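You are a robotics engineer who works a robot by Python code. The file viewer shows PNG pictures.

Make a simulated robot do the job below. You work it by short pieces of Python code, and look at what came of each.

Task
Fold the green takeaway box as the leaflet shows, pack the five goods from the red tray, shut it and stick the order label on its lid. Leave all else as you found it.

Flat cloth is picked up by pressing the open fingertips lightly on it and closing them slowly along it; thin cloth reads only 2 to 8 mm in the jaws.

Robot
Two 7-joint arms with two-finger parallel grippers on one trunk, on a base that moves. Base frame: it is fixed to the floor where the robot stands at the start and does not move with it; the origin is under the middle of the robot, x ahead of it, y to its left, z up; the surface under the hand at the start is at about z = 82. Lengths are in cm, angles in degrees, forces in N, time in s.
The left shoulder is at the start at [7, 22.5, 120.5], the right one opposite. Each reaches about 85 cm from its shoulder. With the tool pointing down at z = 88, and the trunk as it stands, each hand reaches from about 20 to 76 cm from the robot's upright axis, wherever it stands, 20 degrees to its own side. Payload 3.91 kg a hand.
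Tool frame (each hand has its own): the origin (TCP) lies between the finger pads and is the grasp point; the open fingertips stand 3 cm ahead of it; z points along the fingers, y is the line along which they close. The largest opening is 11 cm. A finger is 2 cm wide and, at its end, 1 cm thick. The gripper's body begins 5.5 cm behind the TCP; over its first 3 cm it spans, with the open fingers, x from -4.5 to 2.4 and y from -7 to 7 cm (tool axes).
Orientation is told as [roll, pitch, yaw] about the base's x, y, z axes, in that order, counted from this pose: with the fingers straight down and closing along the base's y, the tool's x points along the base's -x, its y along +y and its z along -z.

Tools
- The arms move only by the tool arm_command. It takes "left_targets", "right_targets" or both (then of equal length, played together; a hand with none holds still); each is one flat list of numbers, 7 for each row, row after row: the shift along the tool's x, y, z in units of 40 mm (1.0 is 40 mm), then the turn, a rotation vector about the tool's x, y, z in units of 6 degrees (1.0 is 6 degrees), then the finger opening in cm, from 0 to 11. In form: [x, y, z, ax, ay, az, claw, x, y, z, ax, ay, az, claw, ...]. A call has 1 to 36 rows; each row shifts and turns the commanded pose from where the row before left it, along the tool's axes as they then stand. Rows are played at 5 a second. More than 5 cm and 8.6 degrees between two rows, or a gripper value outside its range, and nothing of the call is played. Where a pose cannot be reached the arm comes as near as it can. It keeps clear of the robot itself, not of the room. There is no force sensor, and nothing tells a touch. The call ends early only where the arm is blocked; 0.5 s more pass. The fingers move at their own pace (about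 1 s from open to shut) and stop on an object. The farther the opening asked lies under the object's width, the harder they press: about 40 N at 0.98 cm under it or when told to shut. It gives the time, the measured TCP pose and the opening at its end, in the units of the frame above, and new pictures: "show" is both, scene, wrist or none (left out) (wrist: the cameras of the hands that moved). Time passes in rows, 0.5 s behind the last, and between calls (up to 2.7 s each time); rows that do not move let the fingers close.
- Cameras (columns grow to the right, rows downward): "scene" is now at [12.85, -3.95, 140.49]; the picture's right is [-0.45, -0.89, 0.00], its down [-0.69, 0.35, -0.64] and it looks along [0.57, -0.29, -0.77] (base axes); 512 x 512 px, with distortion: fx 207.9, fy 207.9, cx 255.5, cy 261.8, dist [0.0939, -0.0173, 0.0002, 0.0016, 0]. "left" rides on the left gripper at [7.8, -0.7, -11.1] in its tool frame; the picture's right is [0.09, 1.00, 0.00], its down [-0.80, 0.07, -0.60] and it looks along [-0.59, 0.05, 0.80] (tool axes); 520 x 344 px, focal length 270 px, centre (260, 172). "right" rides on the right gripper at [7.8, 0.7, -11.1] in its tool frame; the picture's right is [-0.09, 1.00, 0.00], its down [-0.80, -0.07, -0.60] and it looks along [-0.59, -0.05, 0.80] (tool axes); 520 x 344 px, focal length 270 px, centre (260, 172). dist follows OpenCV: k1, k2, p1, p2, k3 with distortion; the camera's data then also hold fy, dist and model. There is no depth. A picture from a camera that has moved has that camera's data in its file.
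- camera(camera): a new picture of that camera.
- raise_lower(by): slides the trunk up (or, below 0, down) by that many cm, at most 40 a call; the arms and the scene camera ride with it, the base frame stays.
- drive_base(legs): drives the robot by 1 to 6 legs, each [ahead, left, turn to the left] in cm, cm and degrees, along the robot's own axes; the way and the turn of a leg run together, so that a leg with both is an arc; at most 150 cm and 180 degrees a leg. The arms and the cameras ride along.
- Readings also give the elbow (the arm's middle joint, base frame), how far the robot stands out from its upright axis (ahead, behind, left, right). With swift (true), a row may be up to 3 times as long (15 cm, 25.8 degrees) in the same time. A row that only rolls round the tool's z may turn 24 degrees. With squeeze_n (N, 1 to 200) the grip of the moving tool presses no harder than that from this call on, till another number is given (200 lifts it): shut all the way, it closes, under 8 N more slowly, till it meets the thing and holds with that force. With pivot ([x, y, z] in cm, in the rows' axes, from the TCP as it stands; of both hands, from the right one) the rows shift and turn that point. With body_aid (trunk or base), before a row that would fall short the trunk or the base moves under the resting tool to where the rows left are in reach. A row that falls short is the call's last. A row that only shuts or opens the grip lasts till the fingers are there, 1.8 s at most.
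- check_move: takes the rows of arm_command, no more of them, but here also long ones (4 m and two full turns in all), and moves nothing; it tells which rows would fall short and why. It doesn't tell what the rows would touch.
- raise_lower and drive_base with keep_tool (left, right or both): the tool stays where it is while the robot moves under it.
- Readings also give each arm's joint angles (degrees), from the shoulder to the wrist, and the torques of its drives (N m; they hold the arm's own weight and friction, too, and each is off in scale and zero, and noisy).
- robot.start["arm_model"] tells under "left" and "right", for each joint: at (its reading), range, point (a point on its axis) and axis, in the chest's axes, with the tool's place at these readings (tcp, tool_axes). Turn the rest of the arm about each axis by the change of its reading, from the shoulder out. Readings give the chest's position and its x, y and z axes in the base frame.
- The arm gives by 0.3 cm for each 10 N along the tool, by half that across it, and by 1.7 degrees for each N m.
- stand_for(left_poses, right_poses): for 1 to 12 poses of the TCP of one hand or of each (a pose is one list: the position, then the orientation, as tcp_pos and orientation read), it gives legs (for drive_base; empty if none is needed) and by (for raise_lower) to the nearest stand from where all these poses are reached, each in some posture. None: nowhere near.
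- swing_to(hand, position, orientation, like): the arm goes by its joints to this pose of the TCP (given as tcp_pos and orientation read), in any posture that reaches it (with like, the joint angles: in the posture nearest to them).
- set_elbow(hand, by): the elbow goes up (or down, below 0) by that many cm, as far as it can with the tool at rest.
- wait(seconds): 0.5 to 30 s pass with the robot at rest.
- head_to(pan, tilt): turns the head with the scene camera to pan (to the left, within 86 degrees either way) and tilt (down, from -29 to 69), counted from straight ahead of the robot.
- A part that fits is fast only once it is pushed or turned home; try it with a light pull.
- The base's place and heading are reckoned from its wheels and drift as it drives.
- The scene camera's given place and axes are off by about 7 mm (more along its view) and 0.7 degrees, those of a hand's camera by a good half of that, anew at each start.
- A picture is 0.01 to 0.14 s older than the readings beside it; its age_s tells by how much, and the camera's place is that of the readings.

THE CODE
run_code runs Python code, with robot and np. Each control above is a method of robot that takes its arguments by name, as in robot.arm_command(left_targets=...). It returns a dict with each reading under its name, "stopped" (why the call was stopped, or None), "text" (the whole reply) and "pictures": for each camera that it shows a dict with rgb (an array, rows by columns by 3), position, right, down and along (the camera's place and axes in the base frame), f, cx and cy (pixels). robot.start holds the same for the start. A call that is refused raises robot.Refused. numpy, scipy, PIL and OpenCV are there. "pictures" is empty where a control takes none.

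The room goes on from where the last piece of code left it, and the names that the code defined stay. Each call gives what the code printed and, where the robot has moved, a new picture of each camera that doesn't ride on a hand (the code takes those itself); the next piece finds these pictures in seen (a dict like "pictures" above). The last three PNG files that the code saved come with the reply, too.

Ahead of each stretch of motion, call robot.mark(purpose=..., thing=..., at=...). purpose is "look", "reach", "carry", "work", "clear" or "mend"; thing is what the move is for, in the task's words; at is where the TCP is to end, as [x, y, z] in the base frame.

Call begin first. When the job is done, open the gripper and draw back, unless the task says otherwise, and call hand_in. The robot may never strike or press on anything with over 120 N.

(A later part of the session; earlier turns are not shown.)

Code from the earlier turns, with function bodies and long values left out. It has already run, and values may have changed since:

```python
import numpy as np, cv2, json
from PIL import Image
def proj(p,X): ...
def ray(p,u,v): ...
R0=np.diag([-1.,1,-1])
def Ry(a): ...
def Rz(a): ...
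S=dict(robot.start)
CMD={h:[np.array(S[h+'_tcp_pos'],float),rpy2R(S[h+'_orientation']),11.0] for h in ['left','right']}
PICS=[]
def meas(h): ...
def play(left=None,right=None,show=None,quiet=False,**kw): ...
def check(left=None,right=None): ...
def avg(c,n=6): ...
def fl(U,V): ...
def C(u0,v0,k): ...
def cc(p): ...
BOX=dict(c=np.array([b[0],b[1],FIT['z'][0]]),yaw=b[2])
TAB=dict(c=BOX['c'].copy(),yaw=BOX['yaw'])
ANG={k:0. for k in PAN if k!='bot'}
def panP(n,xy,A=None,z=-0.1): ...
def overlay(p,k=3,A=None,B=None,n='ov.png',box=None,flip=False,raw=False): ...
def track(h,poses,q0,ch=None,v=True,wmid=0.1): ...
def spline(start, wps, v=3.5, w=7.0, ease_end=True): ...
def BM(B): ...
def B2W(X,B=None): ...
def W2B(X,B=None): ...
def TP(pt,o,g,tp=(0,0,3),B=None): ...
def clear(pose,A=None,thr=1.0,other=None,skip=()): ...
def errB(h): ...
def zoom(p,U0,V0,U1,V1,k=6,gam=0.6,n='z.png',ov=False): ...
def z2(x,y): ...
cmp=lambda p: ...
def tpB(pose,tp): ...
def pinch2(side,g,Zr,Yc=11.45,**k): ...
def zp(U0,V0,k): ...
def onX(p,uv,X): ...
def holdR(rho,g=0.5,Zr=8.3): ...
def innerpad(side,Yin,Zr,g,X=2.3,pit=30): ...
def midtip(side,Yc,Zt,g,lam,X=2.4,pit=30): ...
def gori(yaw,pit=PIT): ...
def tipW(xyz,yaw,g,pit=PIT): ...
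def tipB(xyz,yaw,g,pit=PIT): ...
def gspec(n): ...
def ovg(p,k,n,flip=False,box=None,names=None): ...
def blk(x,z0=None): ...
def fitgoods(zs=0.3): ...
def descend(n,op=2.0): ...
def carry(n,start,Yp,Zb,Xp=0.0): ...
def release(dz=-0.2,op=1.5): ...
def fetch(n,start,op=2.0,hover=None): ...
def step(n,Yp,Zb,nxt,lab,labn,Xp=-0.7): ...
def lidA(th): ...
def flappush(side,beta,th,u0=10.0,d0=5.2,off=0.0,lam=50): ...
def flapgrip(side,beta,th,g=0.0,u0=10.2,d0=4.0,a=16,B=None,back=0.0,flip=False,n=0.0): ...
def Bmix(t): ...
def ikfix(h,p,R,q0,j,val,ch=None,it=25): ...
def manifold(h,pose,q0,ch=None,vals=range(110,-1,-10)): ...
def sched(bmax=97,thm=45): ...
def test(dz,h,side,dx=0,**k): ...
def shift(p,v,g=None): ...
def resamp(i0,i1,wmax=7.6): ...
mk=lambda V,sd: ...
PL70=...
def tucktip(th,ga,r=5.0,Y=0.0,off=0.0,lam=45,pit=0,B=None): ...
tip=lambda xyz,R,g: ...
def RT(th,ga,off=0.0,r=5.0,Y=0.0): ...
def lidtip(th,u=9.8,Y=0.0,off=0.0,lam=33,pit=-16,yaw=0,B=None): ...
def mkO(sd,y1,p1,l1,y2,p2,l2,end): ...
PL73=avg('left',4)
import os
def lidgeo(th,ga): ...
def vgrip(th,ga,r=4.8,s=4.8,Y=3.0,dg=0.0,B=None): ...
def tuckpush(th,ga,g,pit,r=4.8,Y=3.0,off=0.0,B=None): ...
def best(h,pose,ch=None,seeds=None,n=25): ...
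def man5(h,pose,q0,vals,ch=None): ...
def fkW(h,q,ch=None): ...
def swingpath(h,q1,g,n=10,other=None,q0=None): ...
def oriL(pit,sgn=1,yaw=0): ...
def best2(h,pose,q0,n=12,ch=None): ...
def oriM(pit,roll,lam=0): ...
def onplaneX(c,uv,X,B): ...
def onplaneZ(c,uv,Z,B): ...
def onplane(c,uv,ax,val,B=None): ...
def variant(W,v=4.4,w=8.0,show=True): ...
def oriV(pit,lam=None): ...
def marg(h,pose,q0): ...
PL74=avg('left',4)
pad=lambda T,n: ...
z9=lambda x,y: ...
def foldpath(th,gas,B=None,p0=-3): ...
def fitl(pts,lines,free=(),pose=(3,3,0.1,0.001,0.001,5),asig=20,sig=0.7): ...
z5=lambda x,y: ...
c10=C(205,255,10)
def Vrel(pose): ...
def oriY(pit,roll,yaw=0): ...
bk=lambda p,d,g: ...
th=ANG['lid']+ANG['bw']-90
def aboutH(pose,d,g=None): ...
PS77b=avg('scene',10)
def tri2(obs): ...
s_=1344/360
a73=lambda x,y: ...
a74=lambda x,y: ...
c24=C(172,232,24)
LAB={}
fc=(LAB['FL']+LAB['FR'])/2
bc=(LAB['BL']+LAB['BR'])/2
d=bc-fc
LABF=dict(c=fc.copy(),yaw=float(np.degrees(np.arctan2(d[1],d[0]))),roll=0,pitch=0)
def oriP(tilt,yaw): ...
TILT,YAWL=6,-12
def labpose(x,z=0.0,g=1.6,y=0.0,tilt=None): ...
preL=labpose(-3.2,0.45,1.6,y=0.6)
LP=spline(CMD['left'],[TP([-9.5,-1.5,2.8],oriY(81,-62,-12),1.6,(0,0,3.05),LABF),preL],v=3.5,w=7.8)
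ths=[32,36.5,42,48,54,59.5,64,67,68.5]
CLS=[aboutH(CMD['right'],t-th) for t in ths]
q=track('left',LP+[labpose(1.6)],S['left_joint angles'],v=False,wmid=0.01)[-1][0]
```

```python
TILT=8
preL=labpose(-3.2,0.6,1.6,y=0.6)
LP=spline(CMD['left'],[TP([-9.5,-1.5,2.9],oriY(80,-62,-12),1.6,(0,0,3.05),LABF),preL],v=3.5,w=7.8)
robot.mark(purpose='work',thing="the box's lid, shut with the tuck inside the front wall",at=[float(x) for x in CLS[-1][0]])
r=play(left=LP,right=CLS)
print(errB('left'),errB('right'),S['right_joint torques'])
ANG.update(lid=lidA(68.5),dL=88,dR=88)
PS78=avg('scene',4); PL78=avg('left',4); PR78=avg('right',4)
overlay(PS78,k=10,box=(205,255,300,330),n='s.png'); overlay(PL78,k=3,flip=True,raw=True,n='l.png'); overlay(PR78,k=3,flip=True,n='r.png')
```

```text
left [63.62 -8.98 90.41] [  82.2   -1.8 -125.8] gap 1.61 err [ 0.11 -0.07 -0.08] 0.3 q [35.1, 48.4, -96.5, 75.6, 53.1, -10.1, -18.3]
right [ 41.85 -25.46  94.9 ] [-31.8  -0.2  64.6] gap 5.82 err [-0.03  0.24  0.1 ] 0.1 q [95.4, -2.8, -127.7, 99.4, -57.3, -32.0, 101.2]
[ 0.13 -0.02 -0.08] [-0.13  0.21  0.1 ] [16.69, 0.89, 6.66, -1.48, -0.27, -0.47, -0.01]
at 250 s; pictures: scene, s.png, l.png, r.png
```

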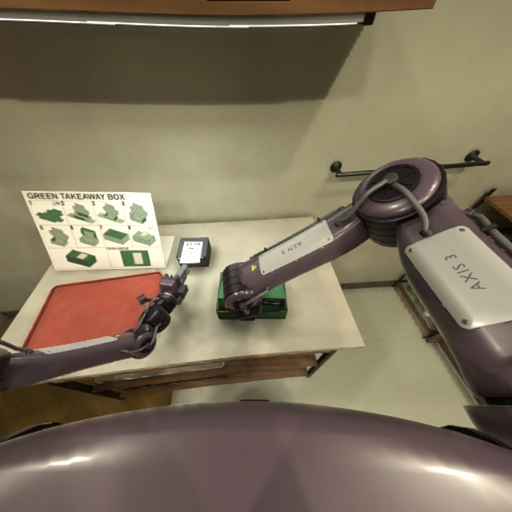

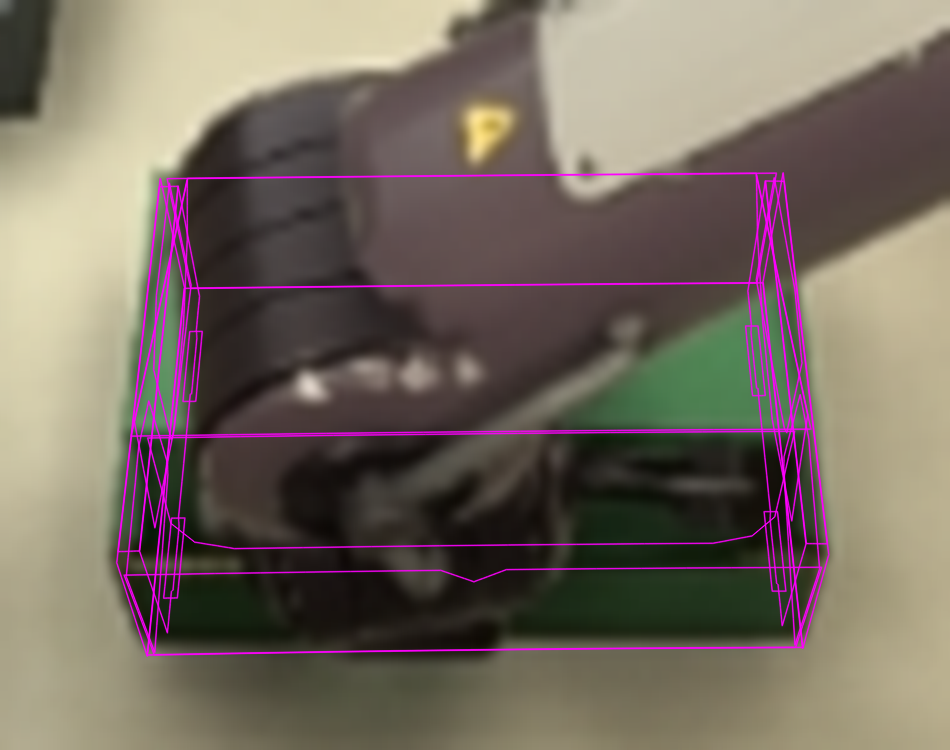

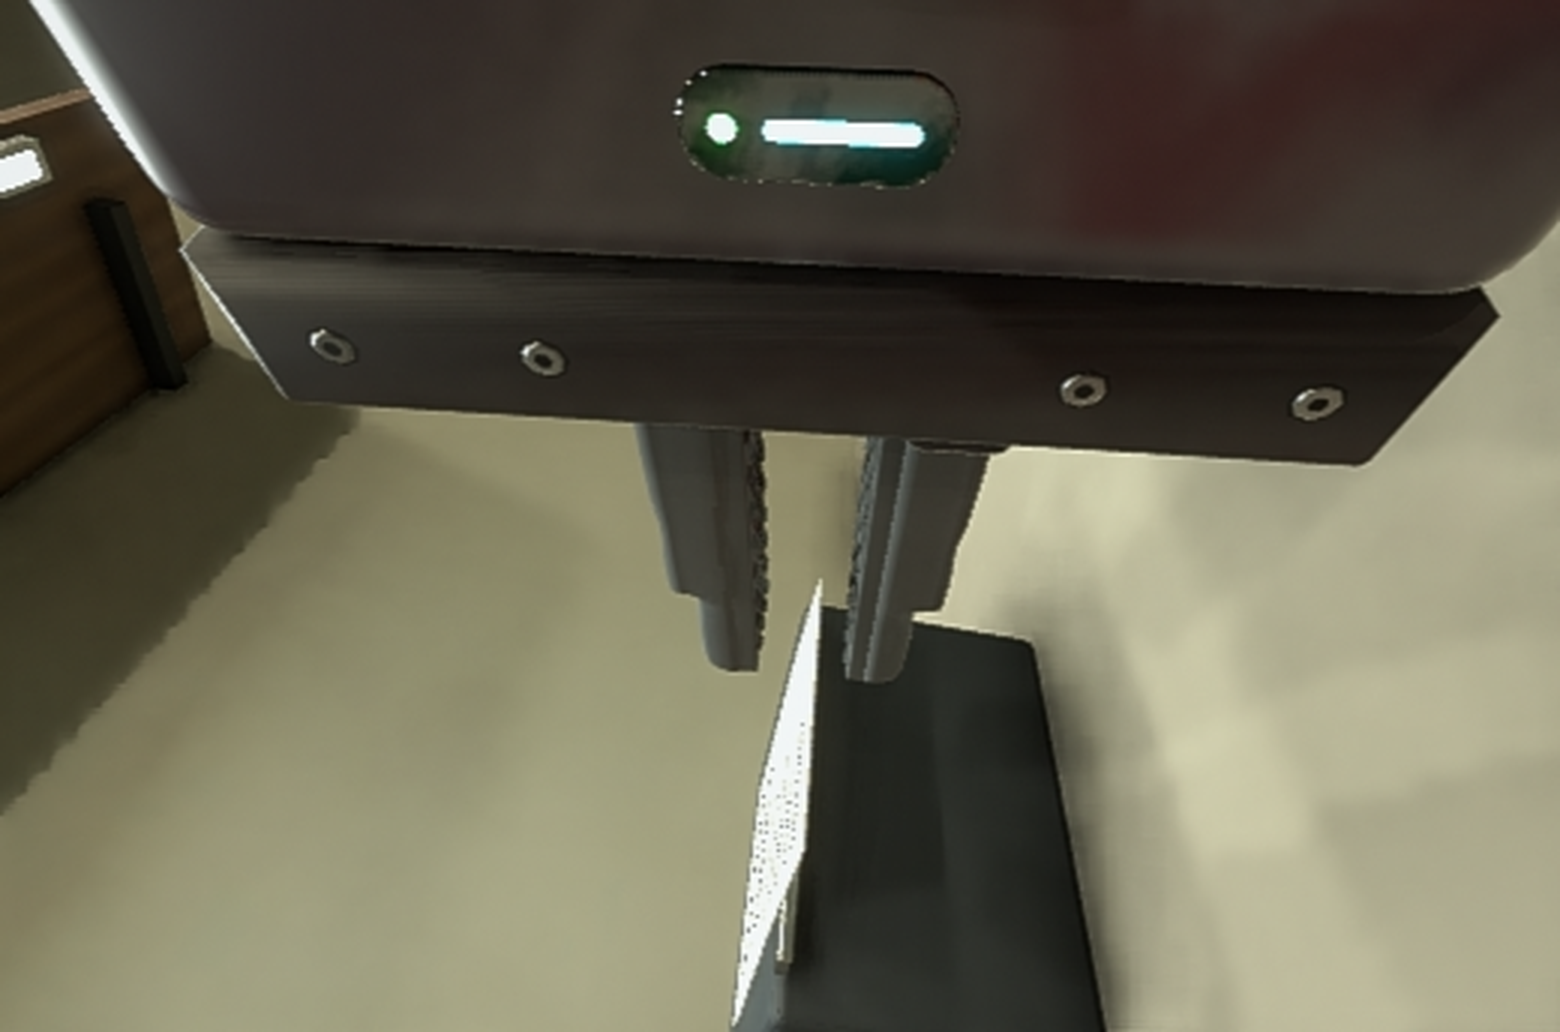

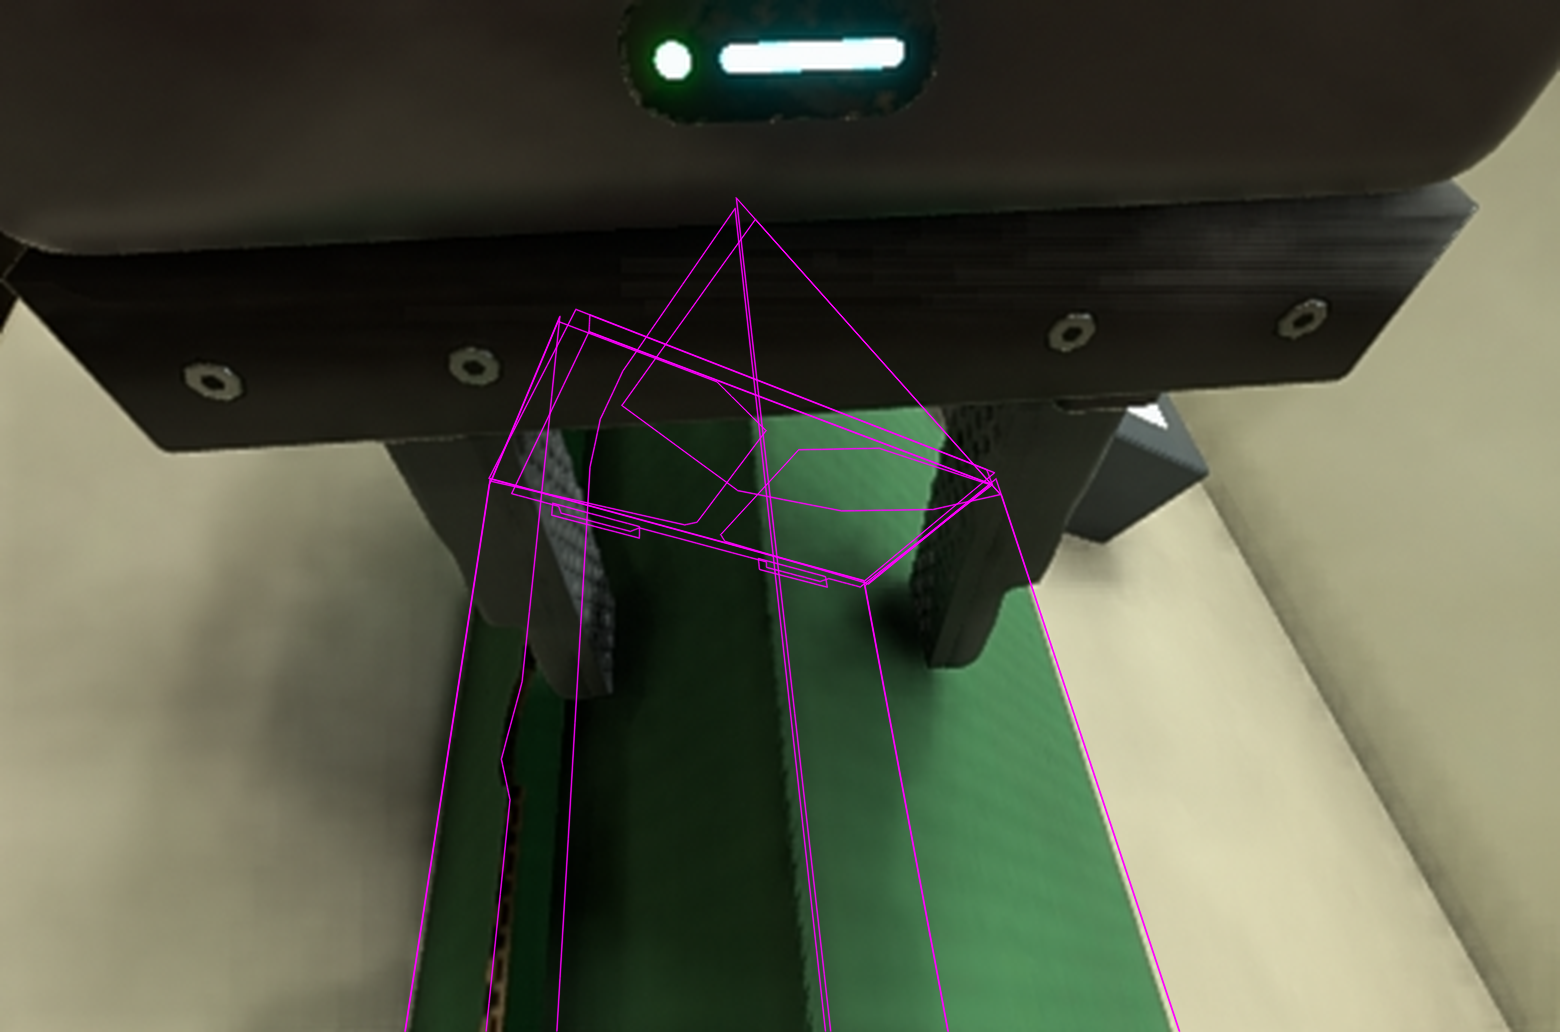

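```python
L=[(PR78,'lid',(30.3,-10),(30.3,10),-0.1,fl(*u)) for u in((755,430),(785,750),(815,1025))]+[(PR78,'tuck',(37.5,-8),(37.5,8),-0.2,fl(*u)) for u in((563,710),(549,930))]
L+=[(PR78,'lid',(15.4,-10),(15.4,10),-0.2,fl(*u)) for u in((1029,592),(1170,1020))]+[(PR78,'fw',(-15.24,-10),(-15.24,10),-0.1,fl(*u)) for u in((514,830),(492,1020))]+[(PR78,'fw',(-7.7,-10),(-7.7,10),-0.2,fl(*u)) for u in((460,700),(412,1000))]
pts=[(PS78,'lid',(30.2,-10.85),c10(808,432)),(PS78,'lid',(30.2,10.85),c10(128,436)),(PS78,'bot',(-7.75,-11.85),c10(800,641)),(PS78,'oL',(7.74,19.54),c10(156,174))]
fitl(pts,L,free=('lid','tuck','fw'))
BOX['roll']=0;BOX['pitch']=0
th=ANG['lid']+ANG['bw']-90; print('theta',th,BOX)
print(Vrel([*meas('right'),S['right_finger_gap']]),'|',Vrel(CMD['right']))
g=CMD['right'][2]; rt=tpB(CMD['right'],(0,-g/2,3.0)); H=panP('lid',(15.4,0)); print('rear tip',rt,'tuck tip',panP('tuck',(37.5,0)))
def rearpose(t,pit,dz=0.0): 
    v=Ry(-(t-th))@(rt-H*[1,0,1]); return TP(H*[1,0,1]+v+[0,0,dz],oriV(pit),g,(0,-g/2,3.0))
pit0=np.degrees(np.arcsin((BM(BOX).T@CMD['right'][1])[0,2])); print(pit0)
SQ=[(th+0.3,pit0-4.5),(th+1,pit0-11.5),(th+3,pit0-19),(77.5,6),(82,0),(86,-4.5),(89,-7),(91,-8),(92.3,-8)]
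PH=[rearpose(t,p) for t,p in SQ]
for (t,p_),p in zip(SQ,PH): print(round(t,1),np.round(tpB(p,(0,-g/2,3)),2),np.round(tpB(p,(0,g/2,3)),2),clear(p,dict(ANG,lid=lidA(min(t,91)),tuck=np.interp(t,[70,91],[96,86])),thr=0.8))
r=check(right=PH)
```

```text
shift [ 0.21  0.1  -0.34 -0.    0.   -0.18] sd [0.05 0.12 0.08 0.   0.   0.26] {'lid': (69.1, 0.2), 'tuck': (106.4, 0.4), 'fw': (87.0, 0.4)} res [-0.1 -0.1 -0.1  0.  -0.1  0.5  0.4  0.4  0.3 -0.5  0.2 -0.3  0.2 -0.9
 -0.6  0.4 -0.3  0.5  0.1]
theta 68.74642842314023 {'yaw': np.float64(-25.373507143831834), 'roll': 0, 'c': array([ 46.66, -29.26,  81.97]), 'pitch': 0}
tuck r 4.19 gap 0.33 | lid s 4.27 gap 0.42 | Y 1.38 | tuck r 4.25 gap 0.15 | lid s 4.40 gap 0.33 | Y 1.17
rear tip [-1.83  1.17 11.79] tuck tip [-6.7   0.    5.76]
31.845782915517606
69.0 [-1.85  1.17 11.74] [-6.94  1.17  9.11] ['f-/lid 0.3', 'f+/tuck -0.0']
69.7 [-1.9   1.17 11.62] [-7.27  1.17  9.63] ['f-/lid 0.3', 'f+/tuck 0.2']
71.7 [-2.04  1.17 11.29] [-7.62  1.17 10.01] ['f-/lid 0.3', 'f+/tuck 0.6']
77.5 [-2.36  1.17 10.29] [-8.05  1.17  9.69] ['f-/lid 0.3']
82 [-2.54  1.17  9.48] [-8.26  1.17  9.48] ['f-/lid 0.3']
86 [-2.64  1.17  8.76] [-8.35  1.17  9.21] ['f-/lid 0.3']
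89 [-2.69  1.17  8.22] [-8.37  1.17  8.91] ['f-/lid 0.2']
91 [-2.7   1.17  7.85] [-8.38  1.17  8.65] ['f-/lid 0.1']
92.3 [-2.71  1.17  7.61] [-8.38  1.17  8.41] ['f-/lid -0.1']
every row is in reach
at 250 s; pictures: scene
```

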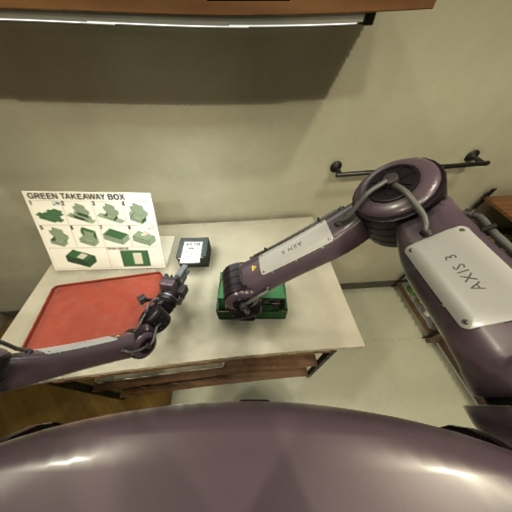

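```python
BOX['c'][2]=82.29
fitl(pts,L,free=('lid','tuck','fw'),pose=(3,3,0.005,0.001,0.001,5))
BOX['roll']=0;BOX['pitch']=0
th=ANG['lid']+ANG['bw']-90; print('theta',th,BOX)
print(Vrel([*meas('right'),S['right_finger_gap']]),'|',Vrel(CMD['right']))
rt=tpB(CMD['right'],(0,-g/2,3.0)); H=panP('lid',(15.4,0)); print('rear tip',rt,'tuck tip',panP('tuck',(37.5,0)))
SQ=[(th+0.3,pit0-4.5),(th+1,pit0-11.5),(th+3,pit0-19),(77,6),(81.5,0),(85.5,-4.5),(88.7,-7),(91,-8),(92.4,-8)]
PH=[rearpose(t,p) for t,p in SQ]
for (t,p_),p in zip(SQ,PH): print(round(t,1),np.round(tpB(p,(0,-g/2,3)),2),np.round(tpB(p,(0,g/2,3)),2),clear(p,dict(ANG,lid=lidA(min(t,91)),tuck=np.interp(t,[70,91],[96,86])),thr=0.8))
print(B2W(tpB(PH[-1],(0,-g/2,3))))
```

```text
shift [-0.1 -0.  -0.  -0.   0.  -0. ] sd [0.05 0.12 0.01 0.   0.   0.27] {'lid': (69.6, 0.2), 'tuck': (106.6, 0.4), 'fw': (87.0, 0.4)} res [ 0.   0.  -0.2  0.1  0.   0.4  0.2  0.1  0.3 -0.5  0.2 -0.3  0.2 -2.9
 -2.9  0.4 -0.3  0.8  0.5]
theta 69.21483773176772 {'yaw': np.float64(-25.37749761848224), 'roll': 0, 'c': array([ 46.57, -29.21,  82.29]), 'pitch': 0}
tuck r 4.38 gap 0.22 | lid s 4.48 gap 0.24 | Y 1.38 | tuck r 4.44 gap 0.04 | lid s 4.61 gap 0.15 | Y 1.17
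rear tip [-1.73  1.17 11.47] tuck tip [-6.67  0.    5.64]
69.5 [-1.75  1.17 11.42] [-6.84  1.17  8.79] ['f-/lid 0.1', 'f+/tuck -0.1']
70.2 [-1.8   1.17 11.31] [-7.17  1.17  9.31] ['f-/lid 0.1', 'f+/tuck -0.0']
72.2 [-1.92  1.17 10.97] [-7.5   1.17  9.7 ] ['f-/lid 0.1', 'f+/tuck 0.4']
77 [-2.17  1.17 10.15] [-7.86  1.17  9.55] ['f-/lid 0.1', 'f+/tuck 0.8']
81.5 [-2.34  1.17  9.36] [-8.07  1.17  9.36] ['f-/lid 0.1']
85.5 [-2.44  1.17  8.66] [-8.15  1.17  9.11] ['f-/lid 0.1']
88.7 [-2.48  1.17  8.09] [-8.16  1.17  8.78] ['f-/lid 0.0']
91 [-2.49  1.17  7.68] [-8.16  1.17  8.47] ['f-/lid -0.0']
92.4 [-2.49  1.17  7.42] [-8.16  1.17  8.22] ['f+/fw 0.6', 'f-/lid -0.1']
[ 44.82 -27.09  89.71]
at 250 s; pictures: none, as the robot has not moved
```

```python
robot.mark(purpose='work',thing="the box's lid, pressed shut",at=[float(x) for x in PH[-1][0]])
r=play(right=PH)
print(errB('right'),S['right_joint torques'])
ANG.update(lid=lidA(91),tuck=85)
PS79=avg('scene',4); PR79=avg('right',4)
overlay(PS79,k=10,box=(205,255,300,330),raw=True,n='s.png'); overlay(PR79,k=3,flip=True,n='r.png')
```

```text
left [63.65 -8.91 90.55] [  82.2   -2.  -125.6] gap 1.61 err [ 0.14 -0.    0.06] 0.6 q [35.1, 48.5, -96.5, 75.8, 53.2, -10.2, -18.4]
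right [ 42.8  -25.8   93.11] [ 7.7  0.3 64.5] gap 5.73 err [0.16 0.26 0.03] 0.4 q [90.6, -2.3, -122.8, 71.7, -60.8, 17.5, 75.5]
[0.04 0.3  0.03] [18.7, 1.04, 5.68, -0.99, -0.13, -0.03, -0.01]
at 252 s; pictures: scene, s.png, r.png
```

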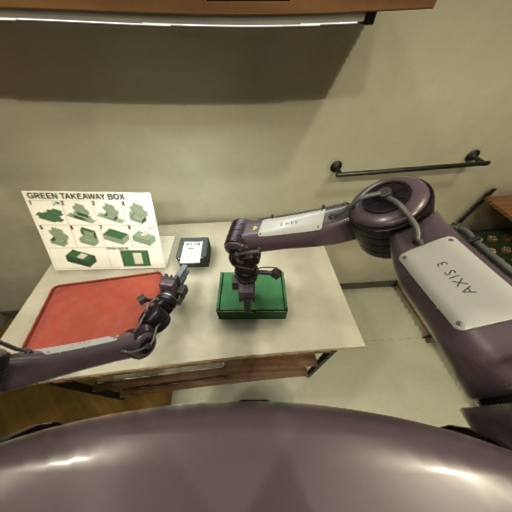

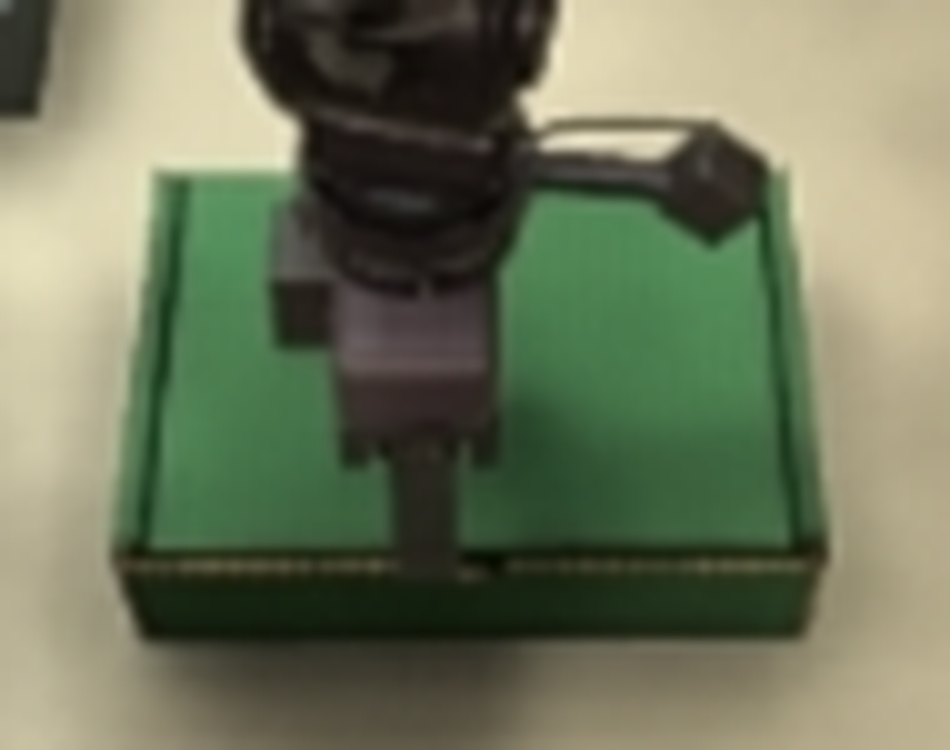

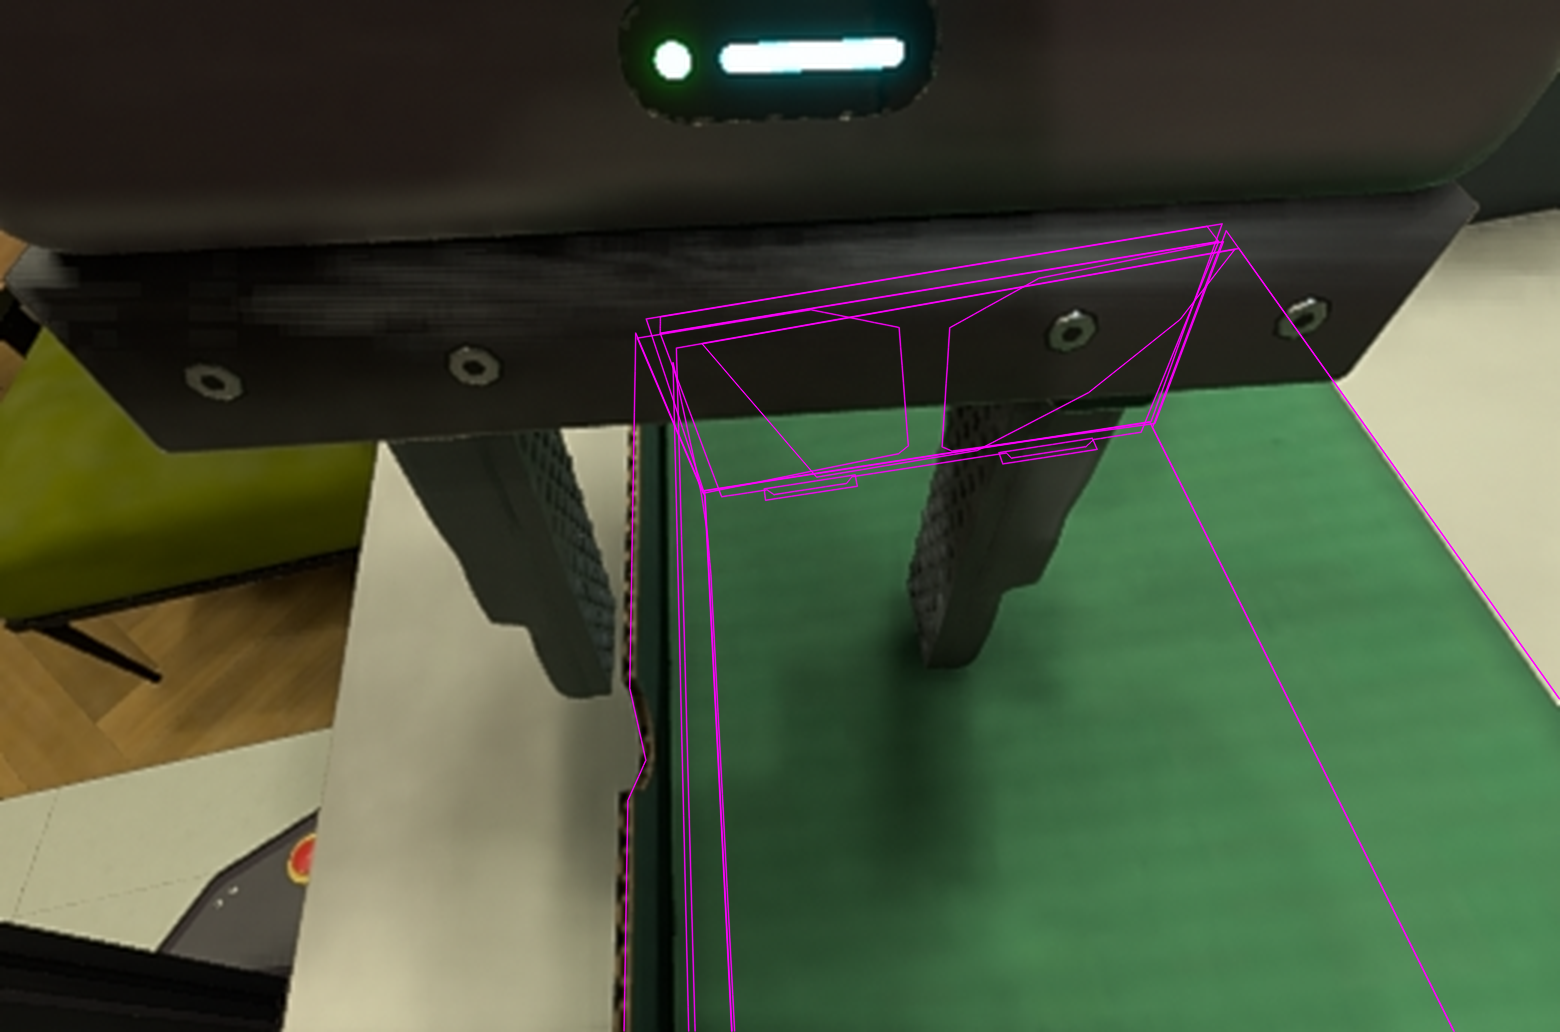

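```python
PL79=avg('left',6)
zoom(PL79,660,540,900,1032,k=9,gam=0.8,n='z.png')
c=cc(PL79)
for n in LAB: uv=np.ravel(proj(c,LAB[n])); print(n,np.round([1560-(uv[0]+.5)*3,1032-(uv[1]+.5)*3]))
for i,p in enumerate(PICS):
    if p is PL70: print('PL70',i)
overlay(PS79,k=10,box=(15,185,175,280),raw=True,n='s.png')
overlay(PL70,k=3,flip=True,raw=True,n='l.png')
```

```text
FL [804. 859.]
FR [825. 576.]
BL [ 733. 1029.]
BR [762. 783.]
barL [782. 965.]
barR [812. 608.]
PL70 177
at 252 s; pictures: z.png, s.png, l.png
```

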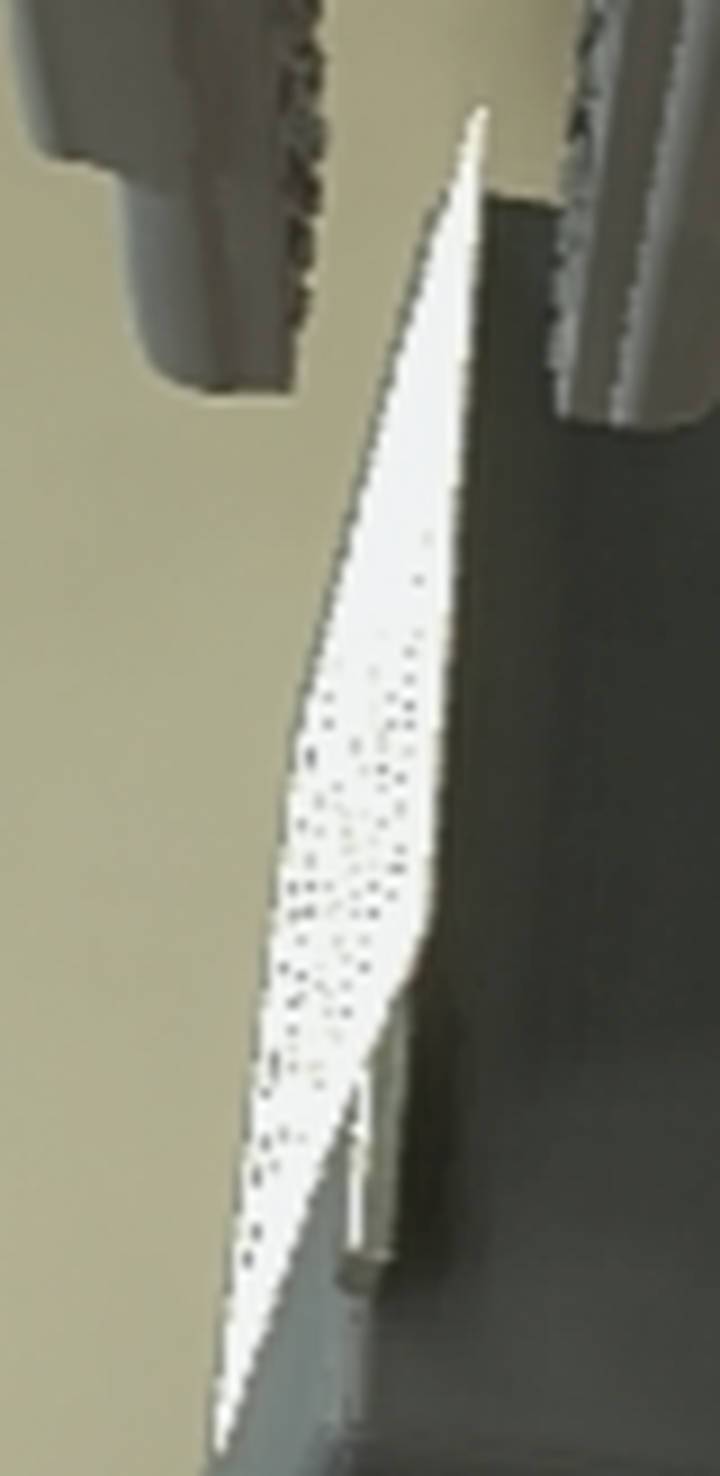

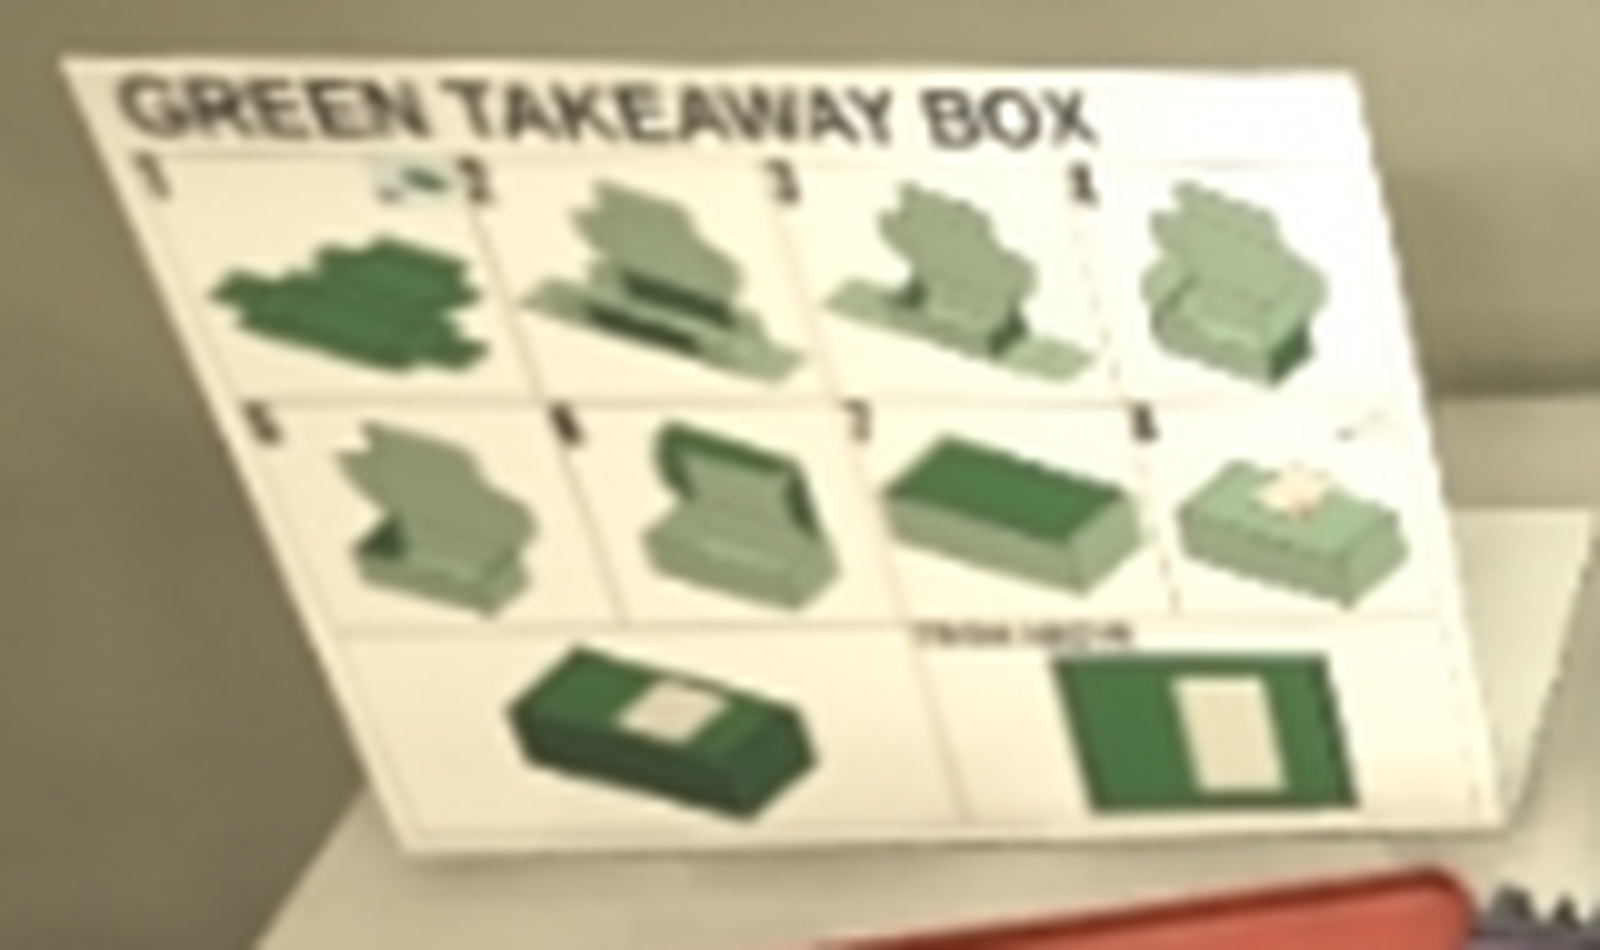

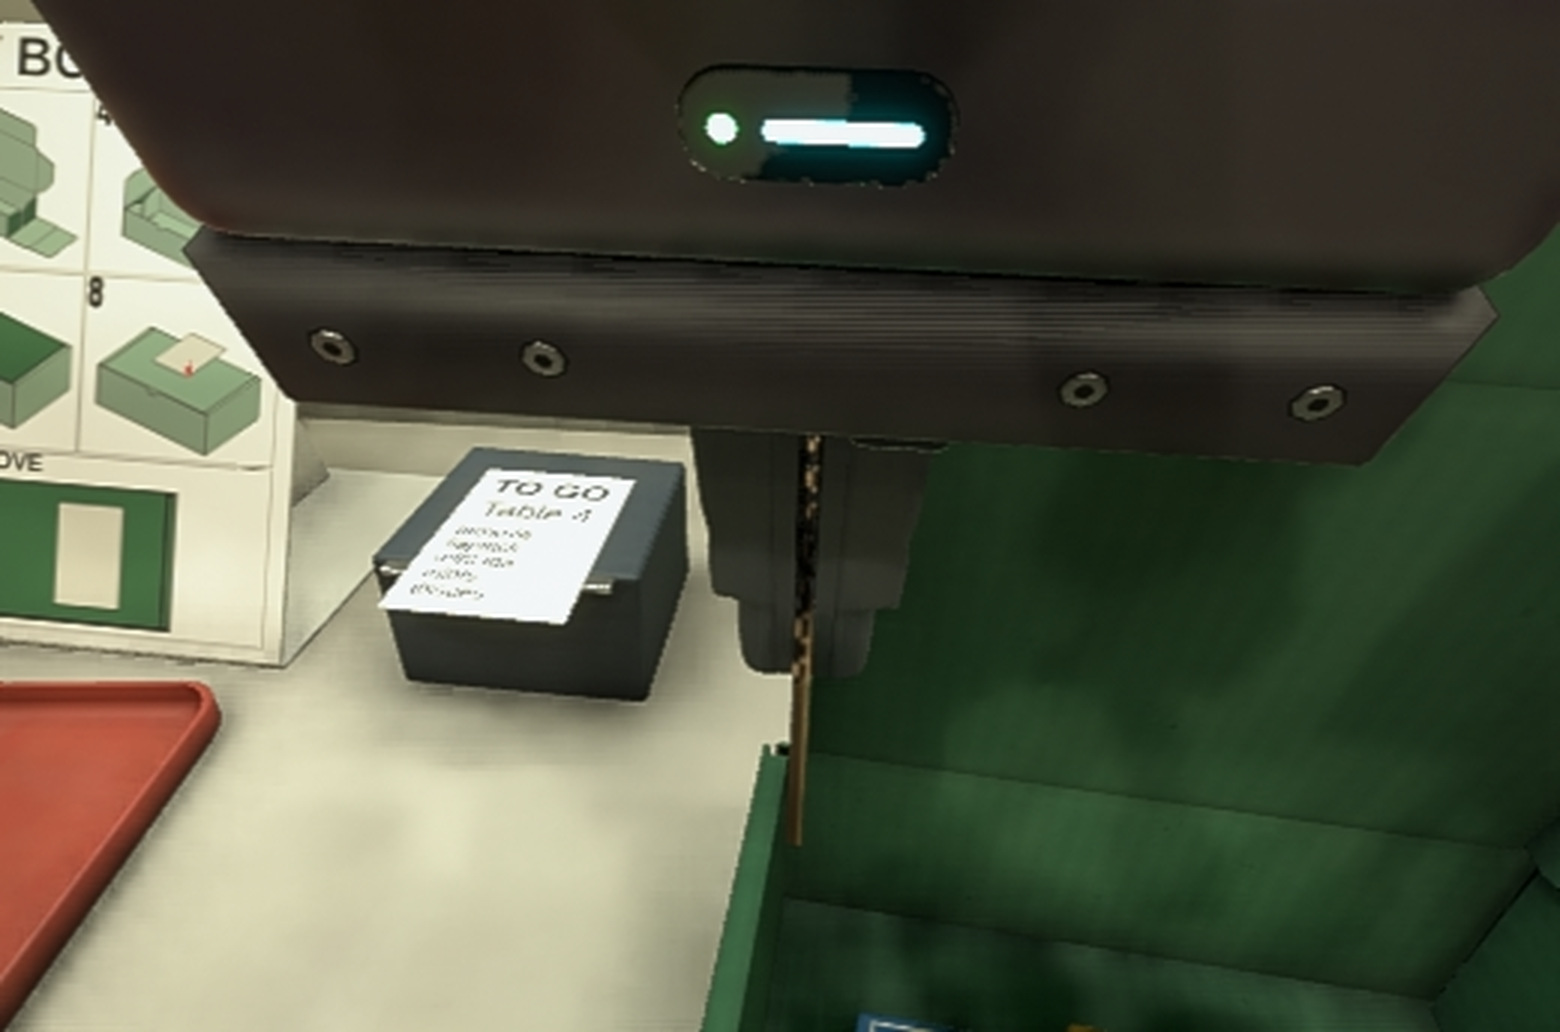

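```python
picks={'FL':((205,308),(217,877),(192,744),(380,607),(803.3,849)),'FR':((886,356),(1075,843),(661,738),(565,624),(821,574)),'BL':((562,176),(530,674),(305,238),(488,469),(733,1025)),'BR':((1080,206),(1157,662),(738,236),(636,479),(758,795)),'barL':((208,276),(180,830),(140,632),(383,568),(781.7,964)),'barR':((1030,324),(1210,797),(750,612),(611,590),None)}
for n,(a,b,c_,d_,e_) in picks.items():
    x,e=tri2([(PL73,a73(*a)),(PL74,a74(*b)),(PS77b,c24(*c_)),(PL70,fl(*d_))]+([(PL79,fl(*e_))]*2 if e_ else [])); LAB[n]=x; print(n,np.round(W2B(x,LABF),2),e)
fc=(LAB['FL']+LAB['FR'])/2; bc=(LAB['BL']+LAB['BR'])/2; d=bc-fc
LABF=dict(c=fc.copy(),yaw=float(np.degrees(np.arctan2(d[1],d[0]))),roll=0,pitch=0); print(LABF,np.linalg.norm(d),np.linalg.norm(LAB['FL']-LAB['FR']))
print({n:np.round(W2B(x,LABF),2).tolist() for n,x in LAB.items()})
```

```text
FL [-0.12  3.76  0.05] [0.17, 0.06, 0.2, 0.19, 0.03, 0.03]
FR [-0.03 -3.92  0.02] [0.12, 0.03, 0.09, 0.1, 0.07, 0.07]
BL [11.17  3.85  0.18] [0.16, 0.06, 0.12, 0.07, 0.02, 0.02]
BR [11.71 -3.81  0.08] [0.09, 0.12, 0.36, 0.11, 0.14, 0.14]
barL [ 2.49  5.   -0.02] [0.16, 0.06, 0.04, 0.15, 0.02, 0.02]
barR [ 2.48 -5.07 -0.07] [0.07, 0.07, 0.23, 0.08]
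{'c': array([ 68.52, -12.6 ,  89.51]), 'yaw': -23.652757531398482, 'roll': 0, 'pitch': 0} 11.515286842634092 7.6755707147107435
{'FL': [-0.01, 3.84, 0.02], 'FR': [0.01, -3.84, -0.02], 'BL': [11.28, 3.83, 0.14], 'BR': [11.75, -3.83, 0.05], 'barL': [2.6, 5.05, -0.06], 'barR': [2.51, -5.01, -0.1]}
at 252 s; pictures: none, as the robot has not moved
```

```python
LABF['yaw']=-23.85; TILT=5
LI=[labpose(-2.0,0.3,1.6,y=0.4,tilt=7),labpose(-0.3,0.08,1.6,y=0.15,tilt=5.5),labpose(1.1,-0.03,1.6,y=0.03),labpose(1.7,-0.07,1.6),labpose(1.7,-0.07,0),labpose(1.7,-0.07,0),labpose(1.7,-0.07,0)]
up=shift(CMD['right'],[0,0,1.6]); hovR=tip([4.5,-3.5,14],oriV(0),3.0)
RL=[shift(CMD['right'],[0,0,0.5]),up]+spline(up,[tip([-3.5,0.5,11.8],oriV(-6),3.0),hovR],v=3.2)
RL=[[p[0],p[1],g if i<2 else 3.0] for i,p in enumerate(RL)]
print(len(LI),len(RL)); n=max(len(LI),len(RL))
r=check(left=pad(LI,n),right=pad(RL,n))
assert 'every row' in r['text']
robot.mark(purpose='reach',thing='the order label',at=[float(x) for x in LI[-1][0]])
r=play(left=LI,right=RL)
print(errB('left'),S['left_joint torques'])
PS80=avg('scene',4); PL80=avg('left',4); PR80=avg('right',4)
overlay(PS80,k=7,box=(160,225,310,335),raw=True,n='s.png'); overlay(PL80,k=3,flip=True,raw=True,n='l.png'); overlay(PR80,k=3,flip=True,n='r.png')
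```

```text
7 7
every row is in reach
left [ 67.74 -11.41  89.89] [  85.6   -1.1 -126. ] gap 0.03 err [0.12 0.09 0.19] 0.5 q [36.0, 39.5, -93.6, 60.7, 52.0, -5.4, -14.7]
right [ 49.02 -34.24  99.38] [ 0.2  0.2 64.7] gap 3.02 err [-0.12  0.06  0.04] 0.3 q [98.1, 1.5, -124.6, 65.8, -61.0, 20.9, 66.6]
[0.07 0.13 0.19] [10.89, 3.34, 6.08, 1.22, 0.82, 0.24, 0.08]
at 255 s; pictures: scene, s.png, l.png, r.png
```

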